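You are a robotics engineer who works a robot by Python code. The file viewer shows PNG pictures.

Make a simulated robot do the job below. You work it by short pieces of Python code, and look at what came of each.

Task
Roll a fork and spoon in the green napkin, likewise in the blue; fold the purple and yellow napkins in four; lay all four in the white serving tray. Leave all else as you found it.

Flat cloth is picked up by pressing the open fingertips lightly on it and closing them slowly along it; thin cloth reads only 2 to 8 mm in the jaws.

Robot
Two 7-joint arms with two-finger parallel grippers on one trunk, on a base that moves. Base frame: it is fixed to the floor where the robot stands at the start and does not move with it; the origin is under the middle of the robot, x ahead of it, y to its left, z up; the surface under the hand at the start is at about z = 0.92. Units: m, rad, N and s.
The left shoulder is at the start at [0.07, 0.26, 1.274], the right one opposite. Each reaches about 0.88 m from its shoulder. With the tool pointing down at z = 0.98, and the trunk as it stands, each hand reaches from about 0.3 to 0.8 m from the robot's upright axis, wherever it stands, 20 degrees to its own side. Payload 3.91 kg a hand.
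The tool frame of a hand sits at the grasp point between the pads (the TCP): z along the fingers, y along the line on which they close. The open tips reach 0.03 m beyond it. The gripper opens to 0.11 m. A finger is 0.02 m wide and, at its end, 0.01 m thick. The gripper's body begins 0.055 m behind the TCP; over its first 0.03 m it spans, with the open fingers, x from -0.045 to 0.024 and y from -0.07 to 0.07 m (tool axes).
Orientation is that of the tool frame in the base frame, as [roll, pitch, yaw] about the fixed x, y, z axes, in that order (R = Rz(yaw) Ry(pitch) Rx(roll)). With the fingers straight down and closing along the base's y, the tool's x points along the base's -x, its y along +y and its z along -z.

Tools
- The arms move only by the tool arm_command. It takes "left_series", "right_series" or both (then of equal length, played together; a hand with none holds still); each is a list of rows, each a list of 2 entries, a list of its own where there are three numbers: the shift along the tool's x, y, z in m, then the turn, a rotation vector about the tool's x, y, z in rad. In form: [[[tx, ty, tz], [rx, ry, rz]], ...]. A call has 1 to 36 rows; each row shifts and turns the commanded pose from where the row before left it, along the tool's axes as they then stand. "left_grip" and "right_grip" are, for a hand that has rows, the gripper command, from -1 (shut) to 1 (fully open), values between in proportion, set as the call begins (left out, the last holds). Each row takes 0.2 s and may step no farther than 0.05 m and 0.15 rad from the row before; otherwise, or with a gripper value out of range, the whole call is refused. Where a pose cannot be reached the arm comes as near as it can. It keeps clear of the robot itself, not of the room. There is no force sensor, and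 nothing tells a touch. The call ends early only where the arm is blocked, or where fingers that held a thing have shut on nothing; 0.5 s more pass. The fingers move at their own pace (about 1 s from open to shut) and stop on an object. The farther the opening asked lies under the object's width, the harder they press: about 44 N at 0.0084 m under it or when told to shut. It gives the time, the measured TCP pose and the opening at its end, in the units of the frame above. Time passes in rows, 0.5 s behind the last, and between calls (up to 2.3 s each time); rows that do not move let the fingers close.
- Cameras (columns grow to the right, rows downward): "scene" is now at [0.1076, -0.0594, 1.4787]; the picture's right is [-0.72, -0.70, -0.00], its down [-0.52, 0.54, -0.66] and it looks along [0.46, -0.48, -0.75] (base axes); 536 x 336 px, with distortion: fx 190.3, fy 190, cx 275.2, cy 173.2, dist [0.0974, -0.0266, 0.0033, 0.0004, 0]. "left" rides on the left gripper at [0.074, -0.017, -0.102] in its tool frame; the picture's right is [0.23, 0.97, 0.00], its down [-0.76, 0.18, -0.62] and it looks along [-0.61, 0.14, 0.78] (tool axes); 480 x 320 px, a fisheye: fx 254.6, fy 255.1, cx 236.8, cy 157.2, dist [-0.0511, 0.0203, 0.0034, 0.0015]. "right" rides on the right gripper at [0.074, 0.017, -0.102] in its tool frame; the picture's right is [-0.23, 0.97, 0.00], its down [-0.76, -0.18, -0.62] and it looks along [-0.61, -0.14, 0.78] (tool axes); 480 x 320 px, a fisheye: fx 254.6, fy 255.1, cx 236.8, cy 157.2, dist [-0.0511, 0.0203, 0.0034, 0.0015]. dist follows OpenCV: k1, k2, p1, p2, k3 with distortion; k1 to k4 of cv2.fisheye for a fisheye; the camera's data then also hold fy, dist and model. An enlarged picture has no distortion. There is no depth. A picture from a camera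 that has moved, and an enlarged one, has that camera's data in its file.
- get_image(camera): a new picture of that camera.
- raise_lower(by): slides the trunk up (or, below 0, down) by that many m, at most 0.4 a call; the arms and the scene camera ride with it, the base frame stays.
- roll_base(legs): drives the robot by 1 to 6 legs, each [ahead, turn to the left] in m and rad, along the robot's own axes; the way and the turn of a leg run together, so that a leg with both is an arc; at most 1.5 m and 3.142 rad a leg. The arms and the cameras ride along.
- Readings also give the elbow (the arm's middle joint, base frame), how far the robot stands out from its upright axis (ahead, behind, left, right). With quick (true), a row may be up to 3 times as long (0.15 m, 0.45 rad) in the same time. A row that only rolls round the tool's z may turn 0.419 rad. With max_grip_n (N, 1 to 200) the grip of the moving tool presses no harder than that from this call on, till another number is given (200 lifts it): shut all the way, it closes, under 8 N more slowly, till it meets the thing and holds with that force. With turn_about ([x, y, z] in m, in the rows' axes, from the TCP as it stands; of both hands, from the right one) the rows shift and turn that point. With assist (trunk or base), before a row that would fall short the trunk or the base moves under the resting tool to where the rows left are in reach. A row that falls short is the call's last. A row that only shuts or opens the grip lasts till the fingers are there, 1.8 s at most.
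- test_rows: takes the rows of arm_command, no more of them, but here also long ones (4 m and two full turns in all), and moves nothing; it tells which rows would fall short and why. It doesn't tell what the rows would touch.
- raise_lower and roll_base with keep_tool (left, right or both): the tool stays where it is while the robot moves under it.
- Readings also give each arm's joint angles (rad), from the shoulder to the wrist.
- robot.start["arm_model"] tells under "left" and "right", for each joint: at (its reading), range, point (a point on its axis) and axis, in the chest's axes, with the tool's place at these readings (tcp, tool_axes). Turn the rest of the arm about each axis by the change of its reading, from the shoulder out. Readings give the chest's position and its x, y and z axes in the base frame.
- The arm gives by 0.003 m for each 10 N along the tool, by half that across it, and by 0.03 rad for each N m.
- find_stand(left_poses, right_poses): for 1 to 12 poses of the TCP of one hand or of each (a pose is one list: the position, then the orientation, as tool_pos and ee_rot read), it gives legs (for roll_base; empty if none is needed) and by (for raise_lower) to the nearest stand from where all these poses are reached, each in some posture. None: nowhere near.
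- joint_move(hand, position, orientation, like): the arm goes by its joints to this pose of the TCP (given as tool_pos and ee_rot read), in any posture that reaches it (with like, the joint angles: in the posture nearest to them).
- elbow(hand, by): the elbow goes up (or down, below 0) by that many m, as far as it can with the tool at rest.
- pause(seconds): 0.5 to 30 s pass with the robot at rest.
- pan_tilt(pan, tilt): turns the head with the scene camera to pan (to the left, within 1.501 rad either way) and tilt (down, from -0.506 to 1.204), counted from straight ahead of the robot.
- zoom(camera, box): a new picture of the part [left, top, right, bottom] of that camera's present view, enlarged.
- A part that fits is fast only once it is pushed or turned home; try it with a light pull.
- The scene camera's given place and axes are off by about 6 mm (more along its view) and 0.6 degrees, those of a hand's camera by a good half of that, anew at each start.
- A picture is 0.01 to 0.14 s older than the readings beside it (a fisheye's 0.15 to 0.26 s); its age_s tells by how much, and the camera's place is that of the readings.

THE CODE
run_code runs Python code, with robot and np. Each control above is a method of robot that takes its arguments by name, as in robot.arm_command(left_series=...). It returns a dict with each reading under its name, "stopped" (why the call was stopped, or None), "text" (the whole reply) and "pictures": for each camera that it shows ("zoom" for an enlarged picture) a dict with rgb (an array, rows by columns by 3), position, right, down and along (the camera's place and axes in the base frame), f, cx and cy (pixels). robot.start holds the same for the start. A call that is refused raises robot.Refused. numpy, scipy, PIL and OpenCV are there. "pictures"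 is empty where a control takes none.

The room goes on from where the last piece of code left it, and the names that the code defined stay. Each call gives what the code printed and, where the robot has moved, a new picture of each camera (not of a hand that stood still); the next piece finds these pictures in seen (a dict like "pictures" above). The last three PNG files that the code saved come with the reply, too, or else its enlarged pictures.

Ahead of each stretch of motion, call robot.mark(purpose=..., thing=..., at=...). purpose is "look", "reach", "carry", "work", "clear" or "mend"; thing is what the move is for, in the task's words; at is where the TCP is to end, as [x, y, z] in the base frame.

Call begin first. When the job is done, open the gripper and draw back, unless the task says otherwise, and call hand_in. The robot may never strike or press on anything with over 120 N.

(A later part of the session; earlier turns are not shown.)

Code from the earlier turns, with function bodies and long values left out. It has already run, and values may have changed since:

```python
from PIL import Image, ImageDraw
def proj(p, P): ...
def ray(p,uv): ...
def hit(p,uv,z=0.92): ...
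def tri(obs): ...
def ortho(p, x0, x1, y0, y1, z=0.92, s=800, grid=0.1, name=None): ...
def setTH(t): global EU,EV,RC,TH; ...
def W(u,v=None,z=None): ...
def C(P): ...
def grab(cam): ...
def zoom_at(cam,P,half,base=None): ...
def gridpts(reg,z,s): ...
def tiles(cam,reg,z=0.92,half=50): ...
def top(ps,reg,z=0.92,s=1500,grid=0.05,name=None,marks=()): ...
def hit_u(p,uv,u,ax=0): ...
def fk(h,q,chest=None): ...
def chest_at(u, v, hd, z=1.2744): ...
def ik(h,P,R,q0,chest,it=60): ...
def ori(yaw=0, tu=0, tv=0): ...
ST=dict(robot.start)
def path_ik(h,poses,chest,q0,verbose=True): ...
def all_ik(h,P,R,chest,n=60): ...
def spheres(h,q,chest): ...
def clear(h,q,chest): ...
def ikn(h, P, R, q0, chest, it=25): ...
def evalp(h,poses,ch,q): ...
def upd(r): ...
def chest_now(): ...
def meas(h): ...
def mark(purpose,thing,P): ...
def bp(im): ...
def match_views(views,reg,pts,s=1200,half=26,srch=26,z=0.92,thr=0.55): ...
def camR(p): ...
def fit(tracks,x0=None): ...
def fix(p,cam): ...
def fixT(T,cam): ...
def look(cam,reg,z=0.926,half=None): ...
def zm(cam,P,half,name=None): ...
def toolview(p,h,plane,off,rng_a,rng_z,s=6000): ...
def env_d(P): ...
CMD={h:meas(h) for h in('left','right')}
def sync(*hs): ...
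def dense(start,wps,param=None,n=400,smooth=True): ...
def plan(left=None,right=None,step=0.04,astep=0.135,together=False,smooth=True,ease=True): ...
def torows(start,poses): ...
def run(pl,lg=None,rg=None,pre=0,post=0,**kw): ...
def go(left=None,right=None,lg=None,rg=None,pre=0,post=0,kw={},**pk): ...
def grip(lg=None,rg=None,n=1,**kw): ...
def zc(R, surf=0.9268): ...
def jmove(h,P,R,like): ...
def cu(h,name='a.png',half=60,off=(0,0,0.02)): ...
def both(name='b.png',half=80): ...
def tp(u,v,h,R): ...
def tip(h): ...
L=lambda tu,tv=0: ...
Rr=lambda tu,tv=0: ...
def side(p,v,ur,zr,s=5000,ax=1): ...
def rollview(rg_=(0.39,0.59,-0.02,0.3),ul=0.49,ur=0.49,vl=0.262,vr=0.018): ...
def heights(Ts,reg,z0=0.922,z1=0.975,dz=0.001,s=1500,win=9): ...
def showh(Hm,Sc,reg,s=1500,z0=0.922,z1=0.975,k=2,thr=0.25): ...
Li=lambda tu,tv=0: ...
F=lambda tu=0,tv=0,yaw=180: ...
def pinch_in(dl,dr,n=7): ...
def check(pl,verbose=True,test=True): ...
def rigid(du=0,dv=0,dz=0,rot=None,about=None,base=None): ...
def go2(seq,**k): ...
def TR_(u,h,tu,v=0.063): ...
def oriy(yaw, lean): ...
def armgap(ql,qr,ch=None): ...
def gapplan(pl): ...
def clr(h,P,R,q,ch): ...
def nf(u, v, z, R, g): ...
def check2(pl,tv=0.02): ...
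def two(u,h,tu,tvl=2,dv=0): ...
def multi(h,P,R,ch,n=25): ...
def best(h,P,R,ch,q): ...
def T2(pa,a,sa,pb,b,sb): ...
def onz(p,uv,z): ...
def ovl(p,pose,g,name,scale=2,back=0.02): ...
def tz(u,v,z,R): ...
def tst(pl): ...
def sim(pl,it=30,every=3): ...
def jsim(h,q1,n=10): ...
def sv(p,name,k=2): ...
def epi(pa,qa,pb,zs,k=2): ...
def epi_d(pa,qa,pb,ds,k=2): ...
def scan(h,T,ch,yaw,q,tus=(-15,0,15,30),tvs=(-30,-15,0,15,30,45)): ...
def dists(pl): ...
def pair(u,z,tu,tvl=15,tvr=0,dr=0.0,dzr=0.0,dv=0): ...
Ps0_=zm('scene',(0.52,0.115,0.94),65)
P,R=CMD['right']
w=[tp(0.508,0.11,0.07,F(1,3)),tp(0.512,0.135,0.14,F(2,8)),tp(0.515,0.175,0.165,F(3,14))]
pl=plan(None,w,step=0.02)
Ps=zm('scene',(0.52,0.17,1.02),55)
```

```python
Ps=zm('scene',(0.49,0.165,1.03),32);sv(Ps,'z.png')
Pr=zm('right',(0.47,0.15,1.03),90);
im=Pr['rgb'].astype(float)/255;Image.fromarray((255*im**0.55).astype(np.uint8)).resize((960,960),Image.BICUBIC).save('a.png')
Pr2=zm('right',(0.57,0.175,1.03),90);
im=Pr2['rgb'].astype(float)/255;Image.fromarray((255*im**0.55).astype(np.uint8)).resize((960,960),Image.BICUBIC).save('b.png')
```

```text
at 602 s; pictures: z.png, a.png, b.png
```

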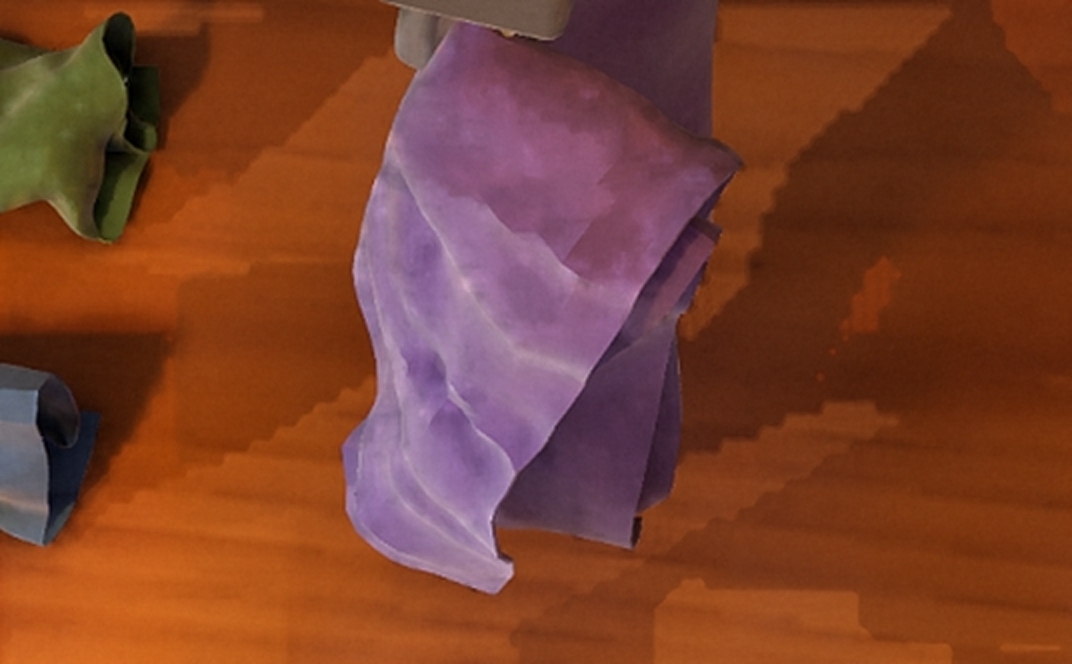

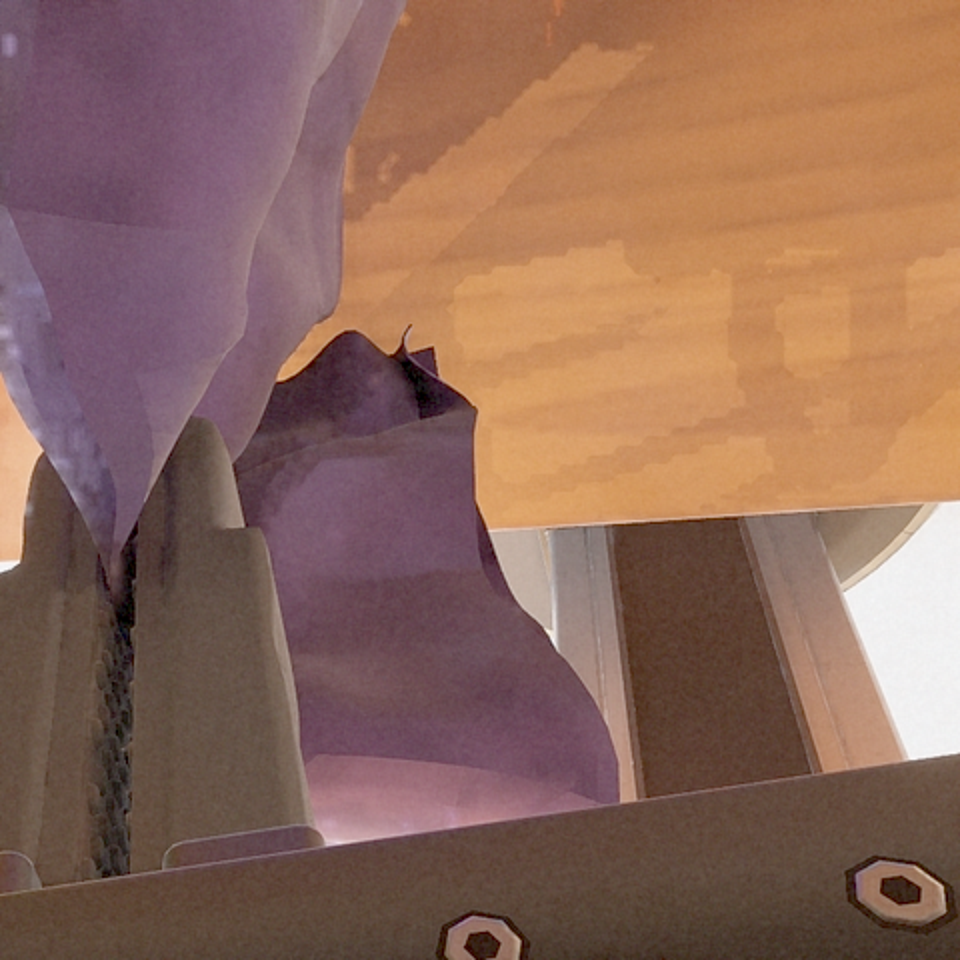

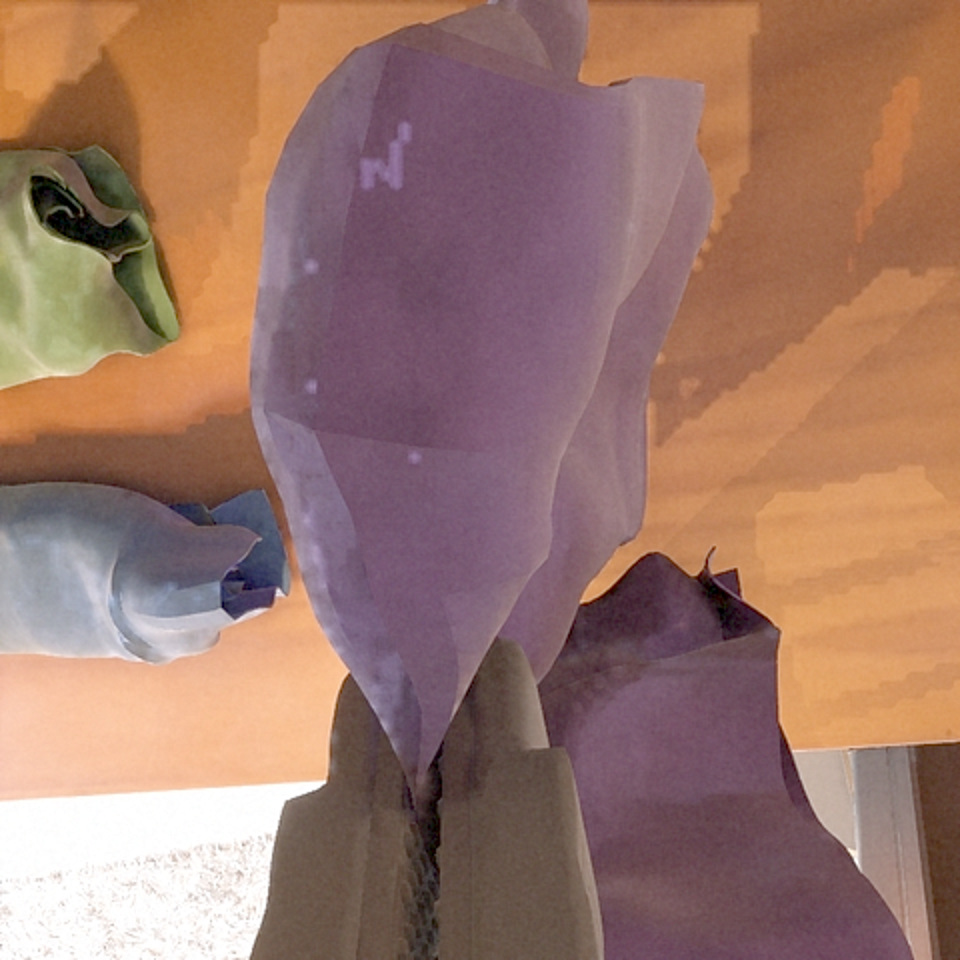

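```python
for tu in (0,8,15):
    w=[tz(0.53,0.0,1.125,F(3,8)),tz(0.54,-0.3,1.125,F(tu,0)),tz(0.525,-0.56,1.11,F(tu+4,-10)),tz(0.515,-0.615,1.075,F(tu+4,-14)),tz(0.512,-0.55,1.02,F(tu+2,-27)),tz(0.51,-0.468,0.977,F(tu,-40))]
    pl=plan(None,w,step=0.035);print(tu);check(pl,test=False)
```

```text
0
right 30 rows; err 0.021 margin 0.01 clear L/R/TV/back [0.346 0.205 0.036 0.278] [ 0 23 13 13] q [ 1.52  0.81 -2.41  1.89 -1.45 -0.5  -0.16] elb [ 0.5  -0.44  1.37]
test: right hand would fall short: row 22 (row 22: joint 3, 5 at its end (1 is at the shoulder); short by 0.017 m and 0.017 rad; another posture of the arm reaches the last pose; with assist the robot looks for a place from which the rows are in reach)
8
right 30 rows; err 0.006 margin 0.01 clear L/R/TV/back [0.346 0.204 0.044 0.286] [ 0 23  2  2] q [ 1.51  0.82 -2.44  1.98 -1.46 -0.66 -0.02] elb [ 0.49 -0.44  1.37]
15
right 30 rows; err 0.013 margin 0.01 clear L/R/TV/back [0.346 0.204 0.044 0.286] [ 0 23  2  2] q [ 1.49  0.8  -2.51  2.04 -1.46 -0.8   0.13] elb [ 0.5  -0.44  1.36]
at 602 s; pictures: scene
```

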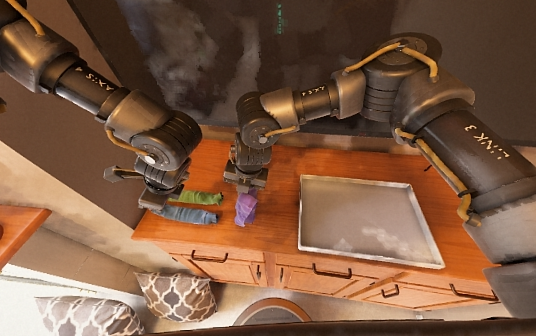

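```python
tu=8
w=[tz(0.53,0.0,1.125,F(3,8)),tz(0.535,-0.3,1.125,F(tu,2)),tz(0.52,-0.55,1.11,F(tu+7,-6)),tz(0.512,-0.612,1.075,F(tu+7,-12)),tz(0.51,-0.55,1.02,F(tu+3,-26)),tz(0.51,-0.468,0.977,F(tu,-38))]
pl=plan(None,w,step=0.035);tst(pl);sim(pl,every=2)
```

```text
30 every row is in reach
r 0 0.000 0.36 [ 1.75 -0.04 -1.93  1.77 -0.98 -0.03  0.39] elb [ 0.55 -0.12  1.47] wr [0.51 0.11 1.3 ] [0.35 0.63 0.05]
r 2 0.000 0.50 [ 1.83  0.09 -1.98  1.94 -0.97 -0.01  0.41] elb [ 0.55 -0.17  1.5 ] wr [0.51 0.05 1.32] [0.41 0.61 0.05]
r 4 0.000 0.44 [ 1.89  0.24 -2.02  2.07 -0.98 -0.    0.38] elb [ 0.55 -0.23  1.51] wr [ 0.52 -0.01  1.34] [0.47 0.56 0.05]
r 6 0.000 0.32 [ 1.91  0.39 -2.06  2.19 -1.01 -0.04  0.32] elb [ 0.54 -0.29  1.52] wr [ 0.52 -0.07  1.34] [0.54 0.5  0.05]
r 8 0.000 0.23 [ 1.93  0.57 -2.1   2.28 -1.05 -0.08  0.22] elb [ 0.53 -0.35  1.51] wr [ 0.51 -0.13  1.34] [0.6  0.44 0.05]
r 10 0.000 0.18 [ 1.96  0.76 -2.13  2.33 -1.11 -0.1   0.08] elb [ 0.5  -0.42  1.5 ] wr [ 0.51 -0.2   1.34] [0.67 0.37 0.06]
r 12 0.000 0.17 [ 1.99  0.96 -2.15  2.34 -1.18 -0.11 -0.11] elb [ 0.45 -0.48  1.49] wr [ 0.51 -0.26  1.34] [0.74 0.31 0.06]
r 14 0.000 0.20 [ 2.02  1.17 -2.16  2.31 -1.26 -0.12 -0.33] elb [ 0.4  -0.53  1.47] wr [ 0.5  -0.32  1.34] [0.75 0.26 0.06]
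r 16 0.000 0.11 [ 2.03  1.36 -2.12  2.25 -1.35 -0.15 -0.56] elb [ 0.34 -0.57  1.44] wr [ 0.49 -0.38  1.33] [0.75 0.23 0.07]
r 18 0.000 0.04 [ 1.86  1.54 -1.89  2.14 -1.42 -0.19 -0.82] elb [ 0.29 -0.59  1.41] wr [ 0.48 -0.44  1.33] [0.75 0.23 0.08]
r 20 0.000 0.14 [ 1.36  1.66 -1.43  2.02 -1.32 -0.21 -1.08] elb [ 0.24 -0.6   1.41] wr [ 0.47 -0.5   1.32] [0.75 0.24 0.09]
r 22 0.000 0.39 [ 0.87  1.74 -1.15  1.89 -1.08 -0.21 -1.26] elb [ 0.22 -0.6   1.44] wr [ 0.46 -0.56  1.3 ] [0.75 0.22 0.1 ]
r 24 0.000 0.40 [ 0.64  1.65 -1.06  1.9  -1.06 -0.46 -1.18] elb [ 0.25 -0.6   1.42] wr [ 0.46 -0.53  1.25] [0.75 0.23 0.1 ]
r 26 0.000 0.08 [ 1.07  1.41 -1.53  1.98 -1.39 -0.73 -0.79] elb [ 0.32 -0.57  1.37] wr [ 0.47 -0.44  1.2 ] [0.75 0.23 0.11]
r 28 0.000 0.06 [ 1.54  0.97 -2.38  2.   -1.41 -0.7  -0.2 ] elb [ 0.46 -0.48  1.38] wr [ 0.48 -0.36  1.15] [0.75 0.31 0.1 ]
r 29 0.000 0.04 [ 1.52  0.86 -2.43  1.99 -1.43 -0.67 -0.07] elb [ 0.49 -0.45  1.37] wr [ 0.48 -0.34  1.14] [0.75 0.34 0.1 ]
at 602 s; pictures: scene
```

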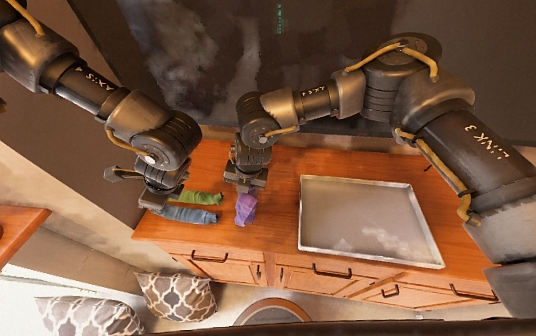

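```python
qs=np.array([1.52,0.86,-2.3,1.99,-1.3,-0.67,-0.07])
for hd in (9,0,-10):
    ch=chest_at(0.077,0.023,hd,1.415)
    for u in (0.51,0.54):
        out=[]
        for tu,tv in[(0,-25),(0,-35),(8,-25),(8,-35),(8,-45)]:
            P,R=tz(u,-0.468,0.977,F(tu,tv));e,m,c,q=best('right',P,R,ch,qs);out.append('(%d,%d) e%.2f m%.2f'%(tu,tv,e,m))
        print(hd,u,' | '.join(out))
Py=zm('scene',(0.60,-0.76,0.95),30);sv(Py,'z.png')
```

```text
9 0.51 (0,-25) e0.00 m0.17 | (0,-35) e0.00 m0.08 | (8,-25) e0.00 m0.19 | (8,-35) e0.00 m0.08 | (8,-45) e0.00 m0.01
9 0.54 (0,-25) e0.00 m0.18 | (0,-35) e0.00 m0.10 | (8,-25) e0.00 m0.22 | (8,-35) e0.00 m0.10 | (8,-45) e0.00 m0.01
0 0.51 (0,-25) e0.00 m0.20 | (0,-35) e0.00 m0.11 | (8,-25) e0.00 m0.22 | (8,-35) e0.00 m0.11 | (8,-45) e0.00 m0.01
0 0.54 (0,-25) e0.00 m0.21 | (0,-35) e0.00 m0.13 | (8,-25) e0.00 m0.24 | (8,-35) e0.00 m0.14 | (8,-45) e0.00 m0.04
-10 0.51 (0,-25) e0.00 m0.22 | (0,-35) e0.00 m0.14 | (8,-25) e0.00 m0.25 | (8,-35) e0.00 m0.15 | (8,-45) e0.00 m0.05
-10 0.54 (0,-25) e0.00 m0.23 | (0,-35) e0.00 m0.15 | (8,-25) e0.00 m0.27 | (8,-35) e0.00 m0.17 | (8,-45) e0.00 m0.06
at 602 s; pictures: z.png
```

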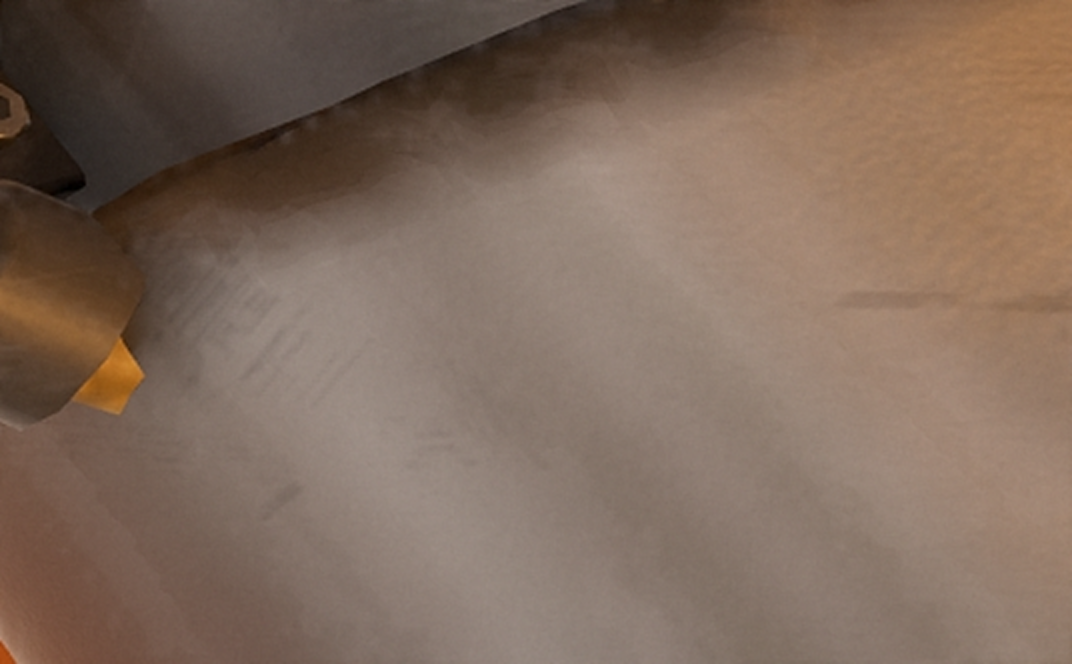

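```python
w=[tz(0.53,0.0,1.125,F(3,8)),tz(0.535,-0.3,1.125,F(9,3)),tz(0.52,-0.54,1.11,F(15,-3)),tz(0.515,-0.60,1.085,F(15,-8))]
pl=plan(None,w,step=0.035);tst(pl);sim(pl,every=6)
mark('carry','purple napkin',w[-1][0]);run(pl);print(ST['right_joint angles'])
Ps=zm('scene',(0.52,-0.58,1.0),45);sv(Ps,'z.png')
```

```text
24 every row is in reach
r 0 0.000 0.36 [ 1.75 -0.04 -1.93  1.77 -0.98 -0.03  0.39] elb [ 0.55 -0.12  1.47] wr [0.51 0.11 1.3 ] [0.35 0.63 0.05]
r 6 0.000 0.32 [ 1.91  0.39 -2.06  2.19 -1.01 -0.04  0.32] elb [ 0.54 -0.29  1.52] wr [ 0.52 -0.07  1.34] [0.54 0.5  0.05]
r 12 0.000 0.16 [ 1.98  0.98 -2.14  2.35 -1.17 -0.13 -0.11] elb [ 0.45 -0.48  1.49] wr [ 0.5  -0.26  1.34] [0.73 0.31 0.06]
r 18 0.000 0.07 [ 1.79  1.56 -1.81  2.14 -1.39 -0.17 -0.85] elb [ 0.28 -0.59  1.41] wr [ 0.48 -0.45  1.33] [0.75 0.23 0.08]
r 23 0.000 0.50 [ 0.7   1.76 -1.07  1.84 -0.97 -0.16 -1.3 ] elb [ 0.23 -0.6   1.45] wr [ 0.46 -0.57  1.29] [0.75 0.21 0.1 ]
right t606.9 at [ 0.5055 -0.597   1.1086] dev mm [-3.3 -0.3  0.6] rot [-0.001 -0.001 -0.003] w 0.0029 elb [ 0.21 -0.6   1.39] cl [0.755 0.207 0.1  ]
[1.854, 1.754, -1.972, 1.81, -1.23, -0.269, -1.391]
at 607 s; pictures: scene, right, z.png
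```

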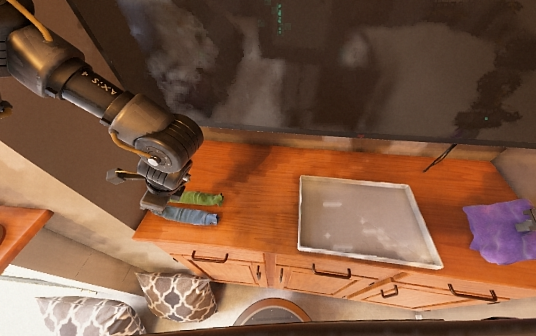

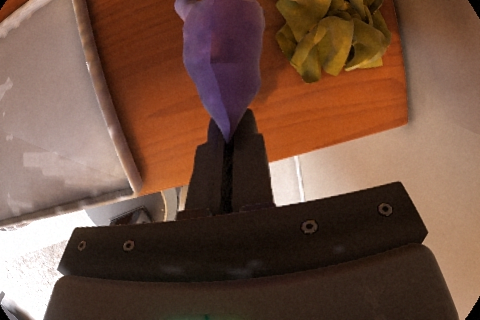

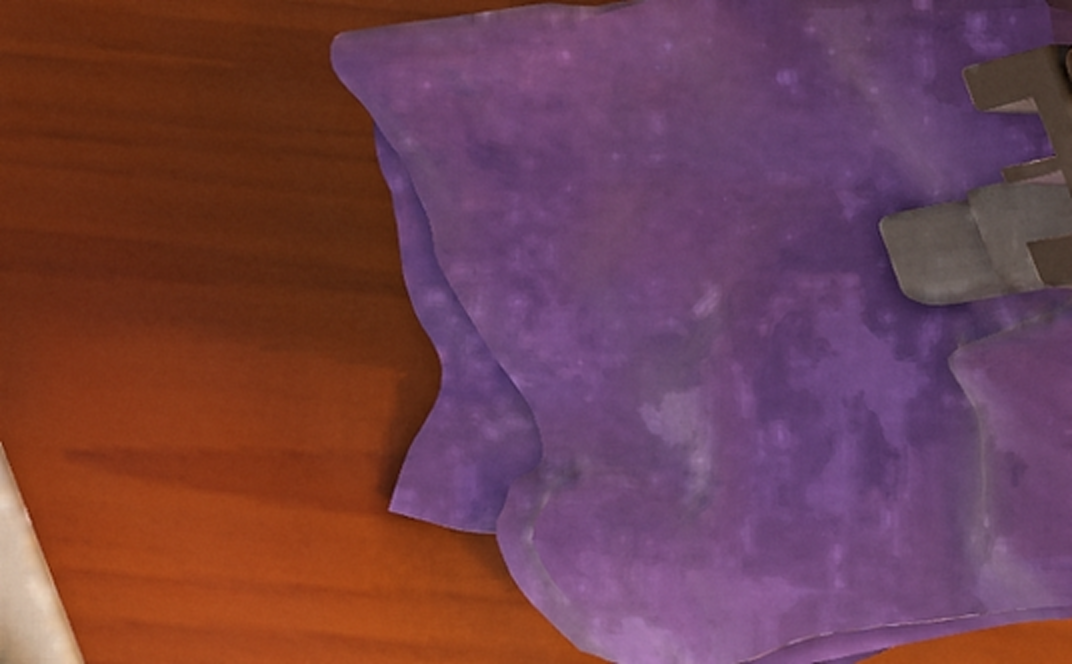

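```python
Yr0=zm('right',(0.58,-0.76,0.94),70);sv(Yr0,'a.png')
Ps=zm('scene',(0.52,-0.58,1.02),55);sv(Ps,'z.png')
w=[tz(0.515,-0.605,1.055,F(13,-12)),tz(0.518,-0.55,1.012,F(10,-24)),tz(0.524,-0.468,0.978,F(6,-35))]
pl=plan(None,w,step=0.018);tst(pl);sim(pl,every=3)
```

```text
13 every row is in reach
r 0 0.000 0.35 [ 1.48  1.71 -1.72  1.8  -1.12 -0.25 -1.37] elb [ 0.22 -0.6   1.41] wr [ 0.46 -0.57  1.28] [0.75 0.21 0.1 ]
r 3 0.000 0.40 [ 1.08  1.6  -1.5   1.83 -1.06 -0.45 -1.22] elb [ 0.26 -0.59  1.41] wr [ 0.47 -0.53  1.23] [0.75 0.23 0.1 ]
r 6 0.000 0.22 [ 1.17  1.43 -1.65  1.91 -1.24 -0.65 -0.94] elb [ 0.32 -0.58  1.38] wr [ 0.48 -0.46  1.2 ] [0.75 0.23 0.1 ]
r 9 0.000 0.15 [ 1.49  1.17 -2.18  1.93 -1.31 -0.68 -0.55] elb [ 0.41 -0.53  1.39] wr [ 0.49 -0.4   1.17] [0.75 0.26 0.1 ]
r 12 0.000 0.09 [ 1.51  0.92 -2.35  1.92 -1.37 -0.62 -0.25] elb [ 0.47 -0.47  1.38] wr [ 0.5  -0.35  1.15] [0.75 0.32 0.08]
at 609 s; pictures: scene, a.png, z.png
```

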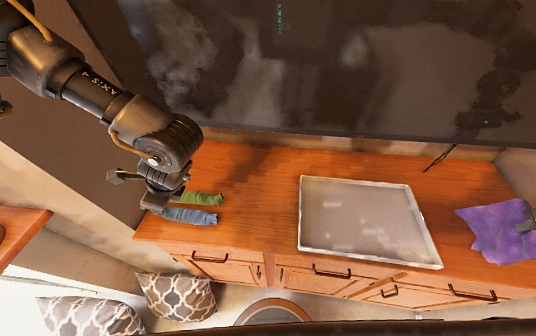

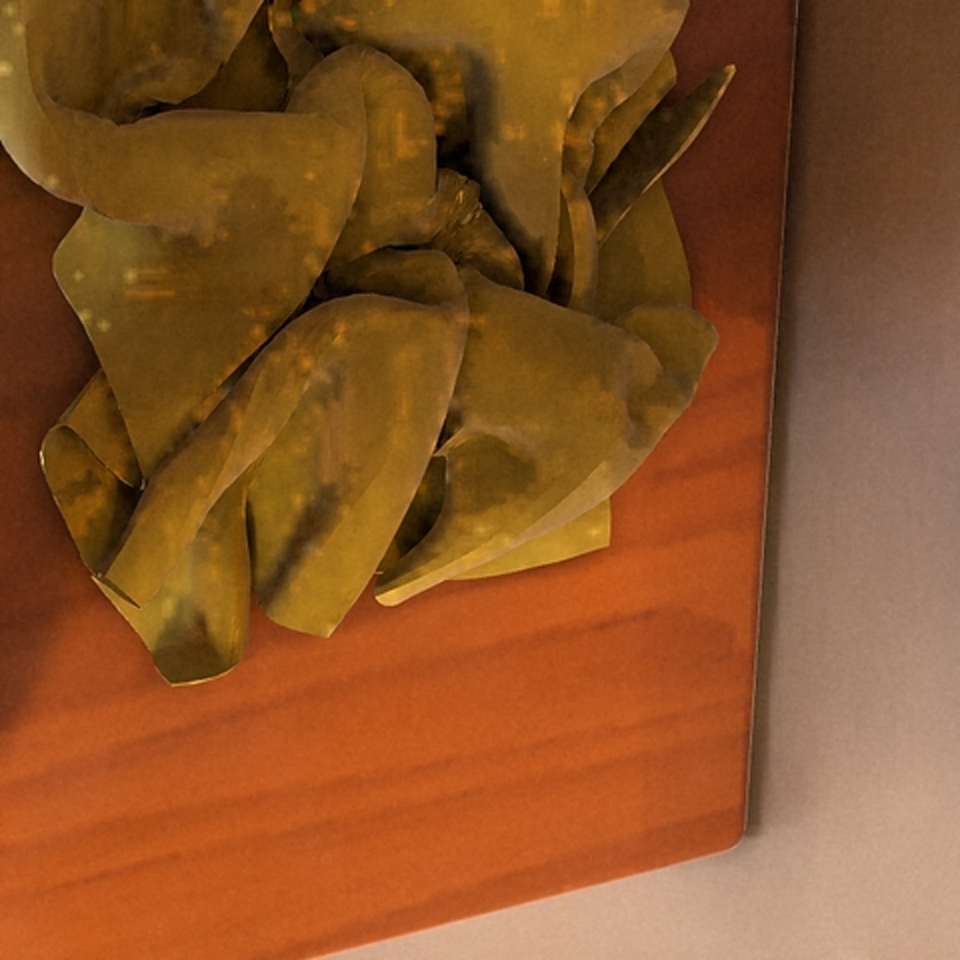

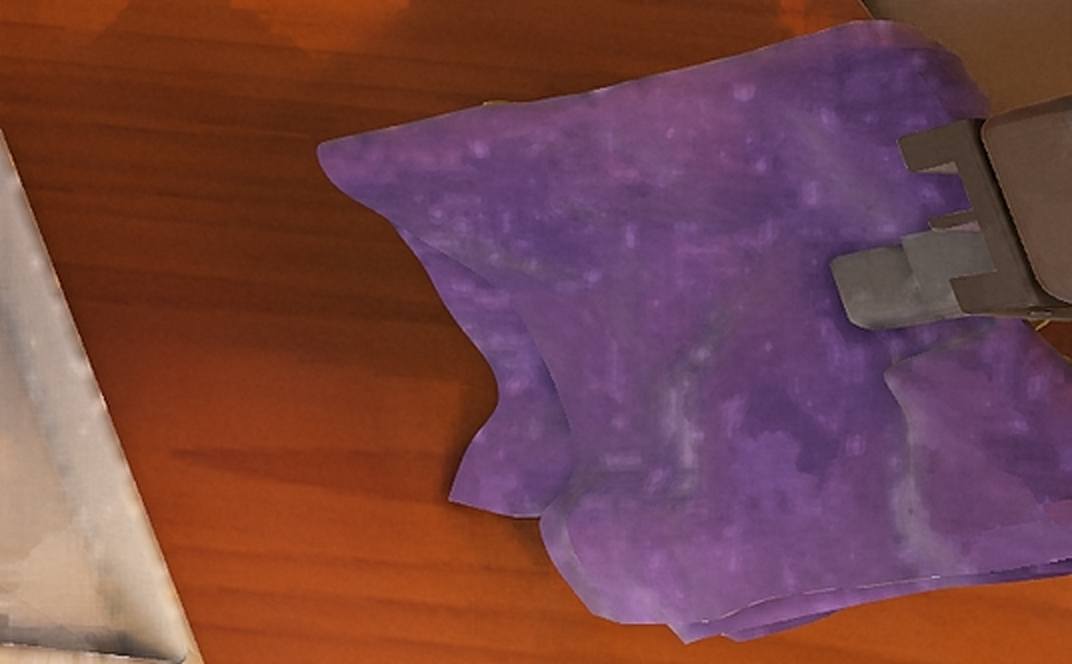

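```python
w=[tz(0.515,-0.578,1.06,F(13,-14)),tz(0.52,-0.53,1.015,F(10,-25)),tz(0.526,-0.466,0.978,F(6,-35))]
pl=plan(None,w,step=0.016);tst(pl)
mark('work','purple napkin',w[-1][0]);run(pl);print(ST['right_joint angles'])
Ps=zm('scene',(0.52,-0.54,0.95),45);sv(Ps,'z.png')
def gam(p,name,k=2,g=0.6):
    im=p['rgb'].astype(float)/255;sv({'rgb':(255*im**g).astype(np.uint8)},name,k)
Pr=cu('right',None,150);gam(Pr,'a.png')
```

```text
13 every row is in reach
right t611.8 at [ 0.5229 -0.4521  0.9986] dev mm [-0.8  0.2  1.1] rot [-0.002  0.002 -0.007] w 0.0029 elb [ 0.47 -0.47  1.37] cl [0.754 0.319 0.083]
[1.478, 0.929, -2.279, 1.915, -1.422, -0.627, -0.244]
at 612 s; pictures: scene, right, z.png, a.png
```

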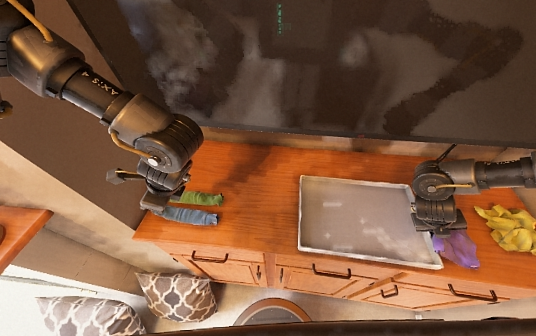

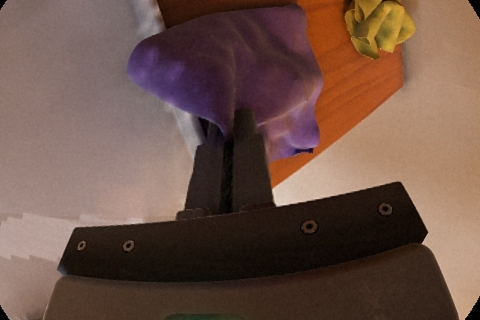

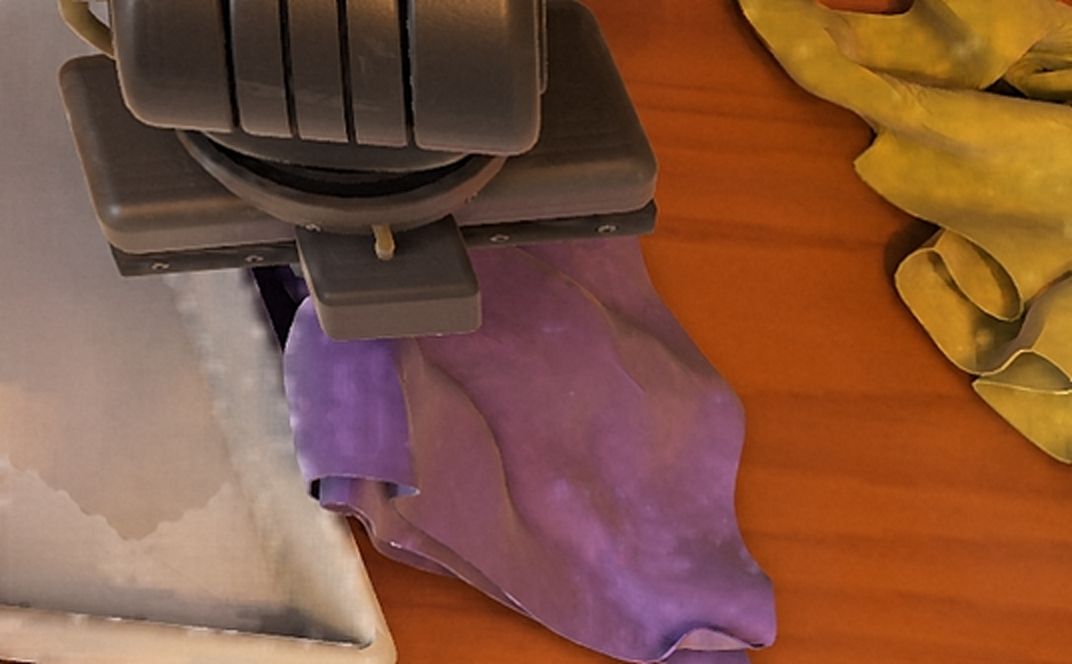

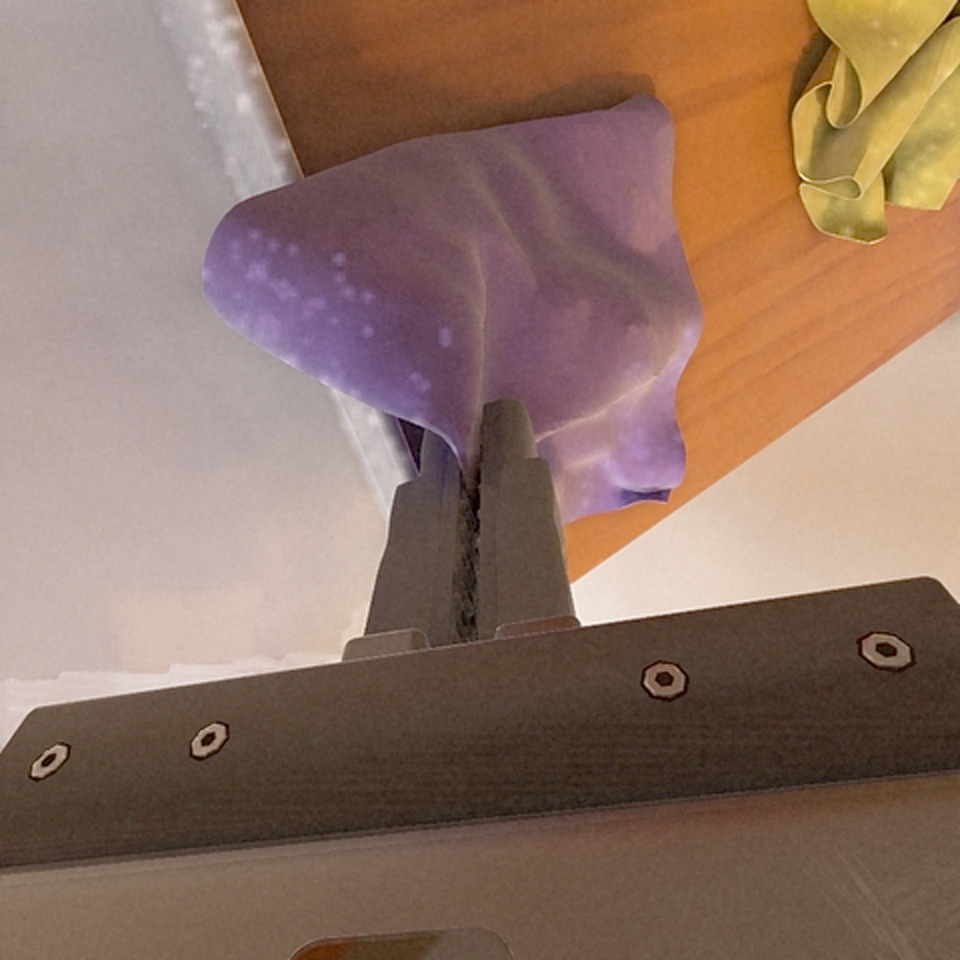

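```python
w=[tz(0.527,-0.452,0.973,F(6,-34))]
pl=plan(None,w,step=0.008);tst(pl);run(pl)
w=[tz(0.529,-0.428,0.985,F(6,-32)),tz(0.53,-0.415,1.03,F(8,-24)),tz(0.53,-0.43,1.07,F(10,-16))]
pl=plan(None,w,step=0.02);tst(pl)
mark('clear','purple napkin',w[-1][0]);run(pl,rg=0.028,pre=3,max_grip_n=20)
Ps=zm('scene',(0.52,-0.54,0.95),45);sv(Ps,'z.png')
Pr=zm('right',(0.52,-0.52,0.94),100);gam(Pr,'a.png')
```

```text
3 every row is in reach
right t613.9 at [ 0.523  -0.4386  0.9933] dev mm [-1.7  0.   0.5] rot [-0.005  0.005 -0.008] w 0.0029 elb [ 0.48 -0.46  1.37] cl [0.754 0.328 0.082]
8 every row is in reach
right t617.1 at [ 0.5244 -0.4231  1.0934] dev mm [-1.5  0.4  0.7] rot [-0.002 -0.003 -0.002] w 0.0279 elb [ 0.39 -0.54  1.44] cl [0.754 0.247 0.072]
at 617 s; pictures: scene, right, z.png, a.png
```

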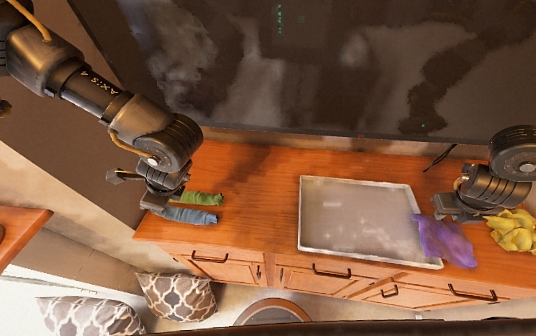

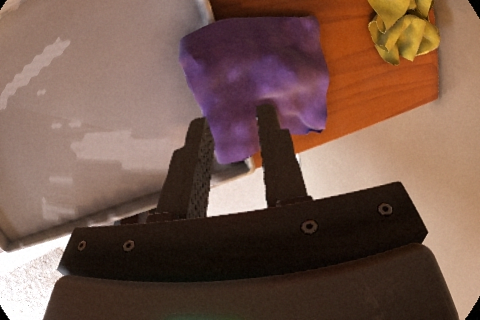

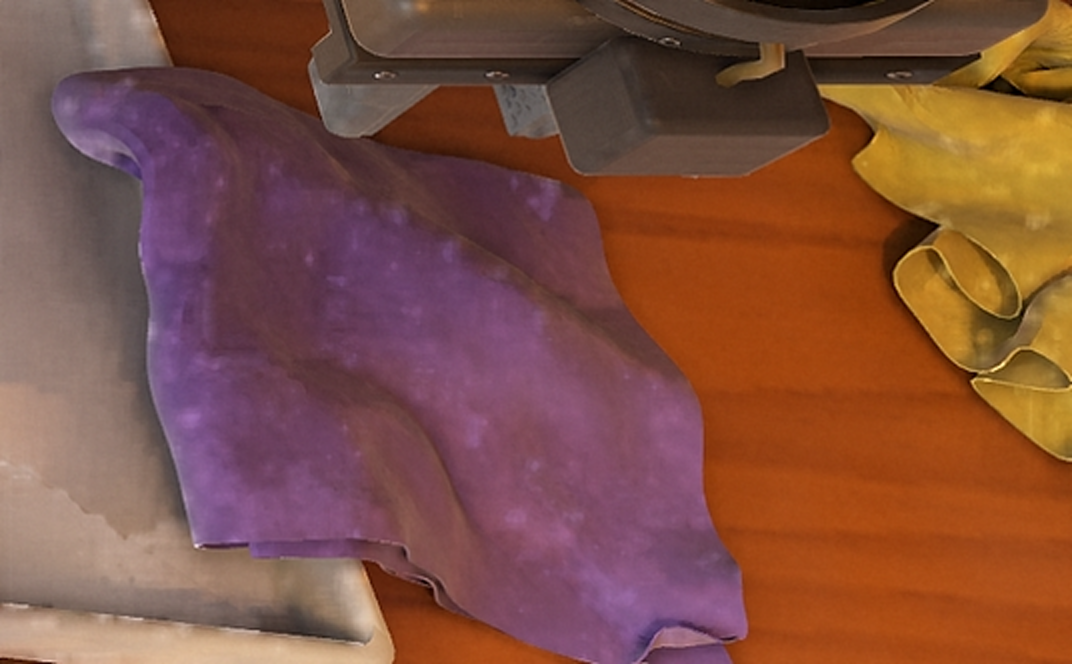

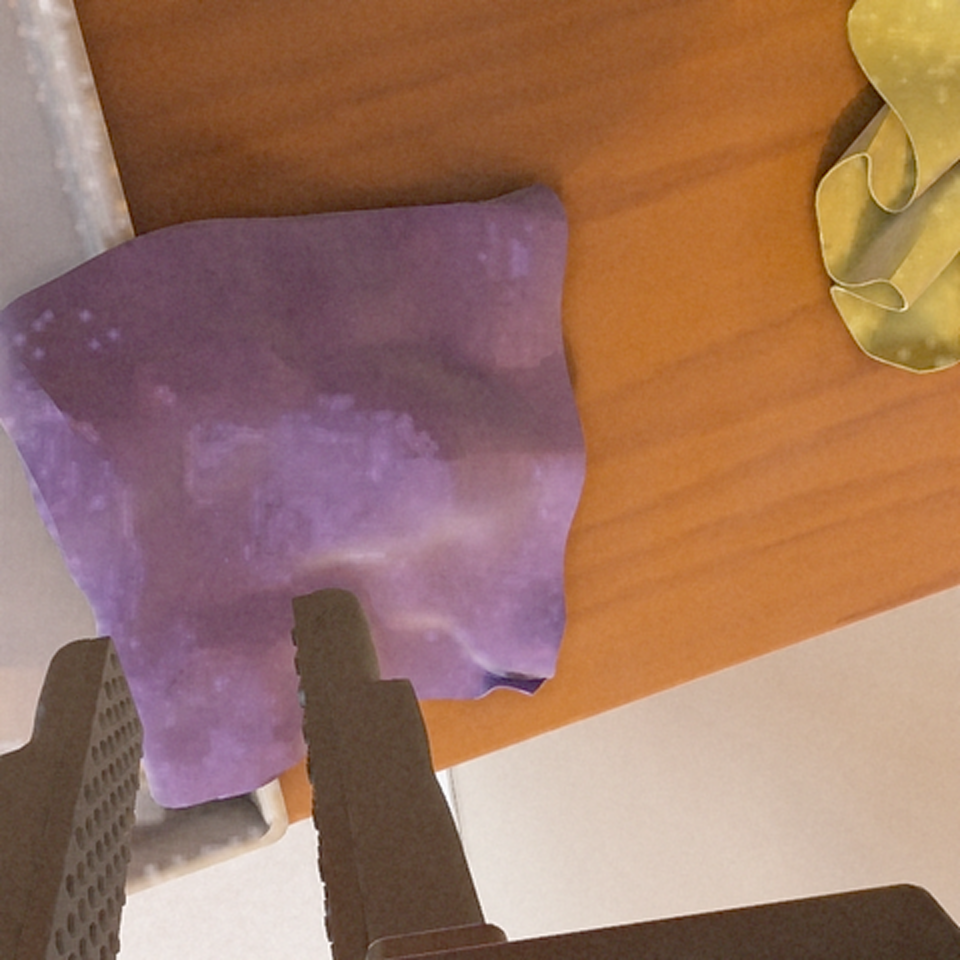

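```python
Ys=zm('scene',(0.57,-0.76,0.95),30);sv(Ys,'z.png',2.4)
Yr1=zm('right',(0.56,-0.76,0.94),45);gam(Yr1,'a.png')
top([Yr0],(0.46,0.68,-0.89,-0.64),z=0.93,s=3200,name='b.png');
print(np.round(onz(Yr0,(305,273),0.925),3))
```

```text
[ 0.508 -0.823  0.925]
at 617 s; pictures: z.png, a.png, b.png
```

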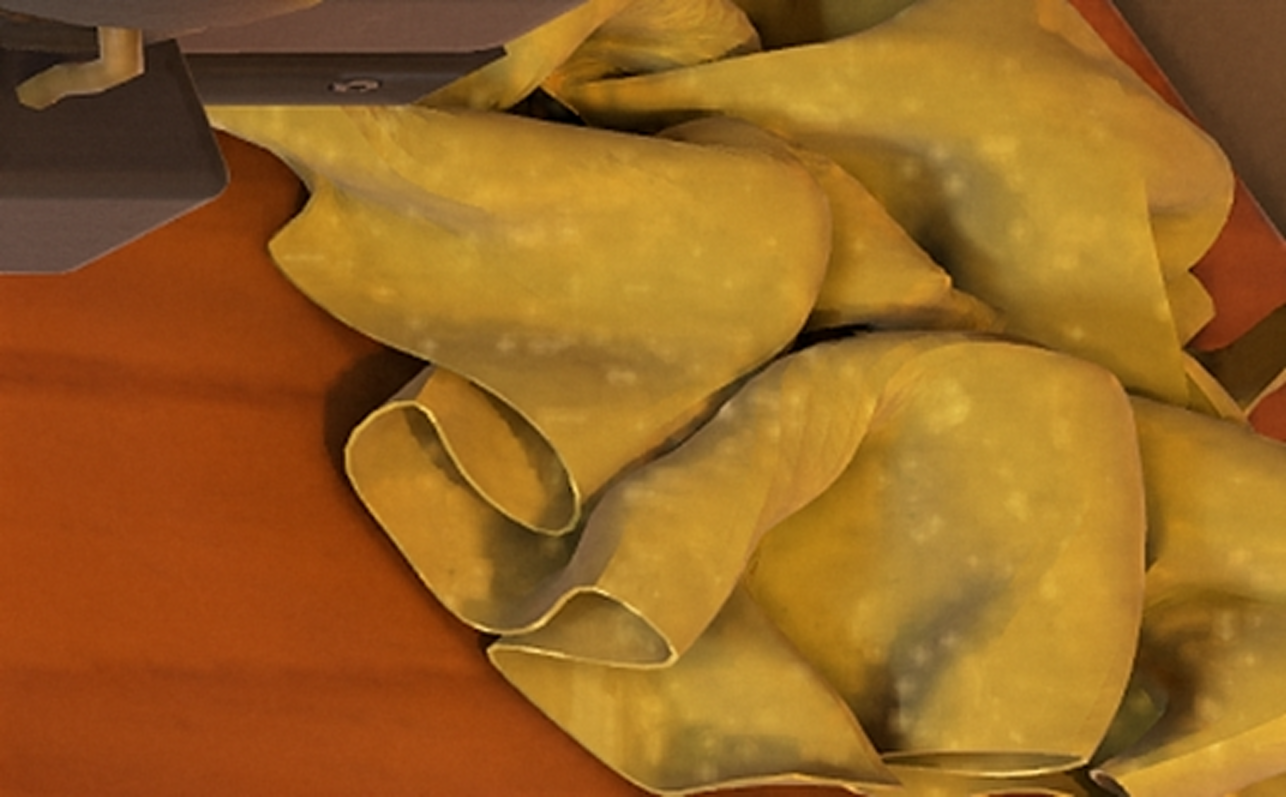

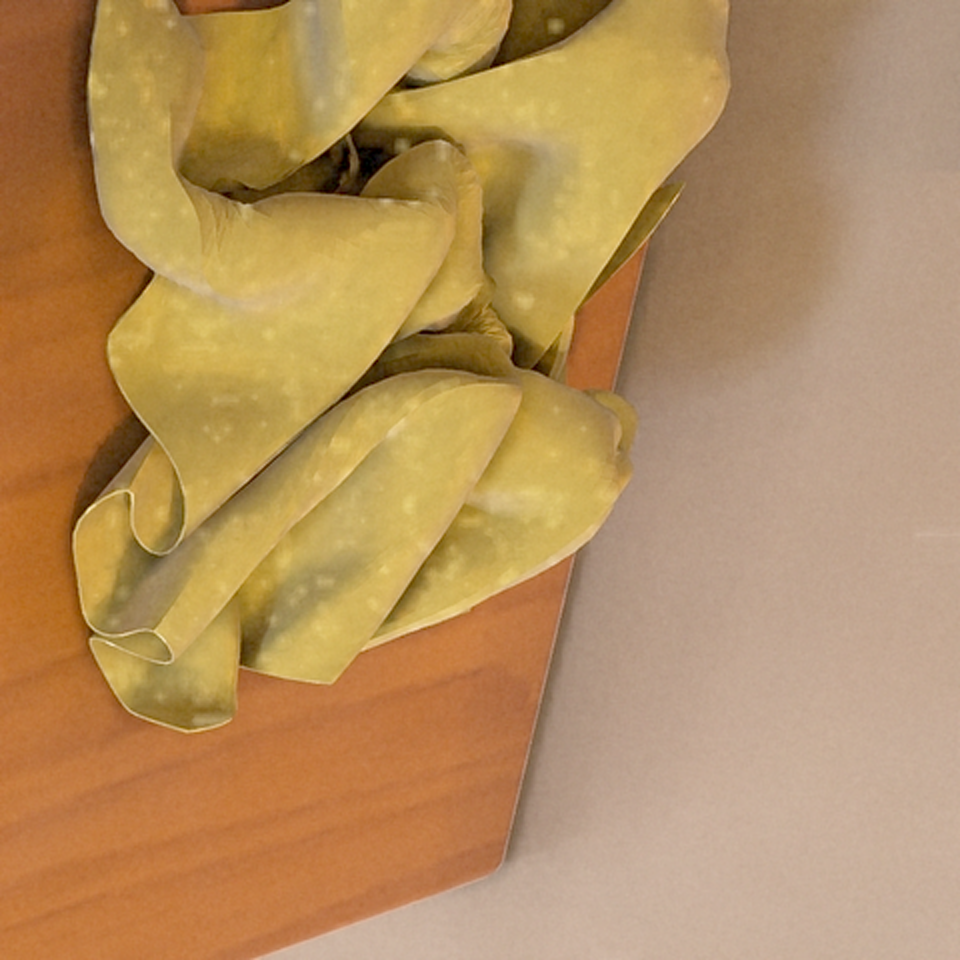

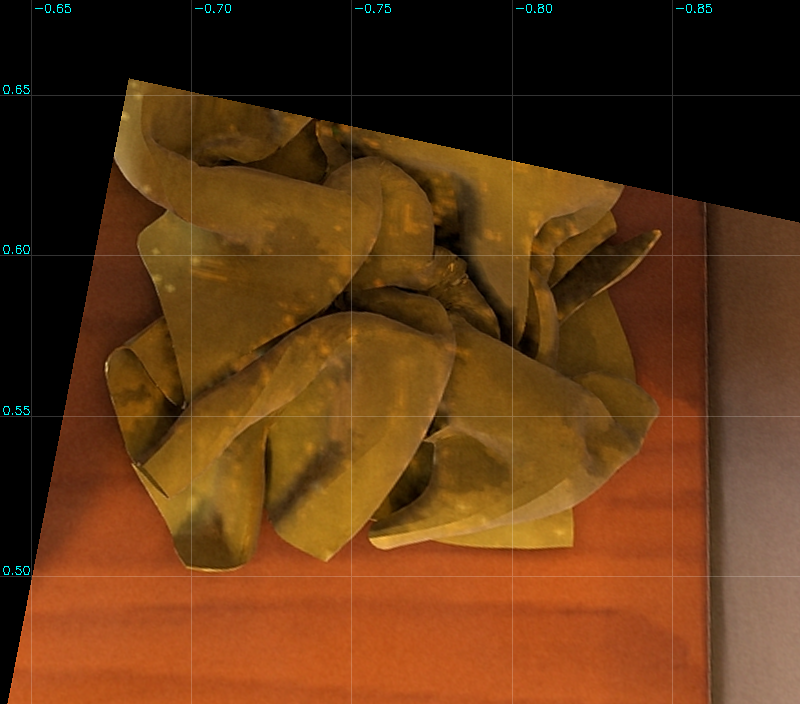

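```python
Ys2=zm('scene',(0.51,-0.73,0.935),20);sv(Ys2,'z.png',2.4)
Yr2=zm('right',(0.51,-0.72,0.935),22);gam(Yr2,'a.png')
print(Ys2['rgb'].shape)
```

```text
(332, 536, 3)
at 617 s; pictures: z.png, a.png
```

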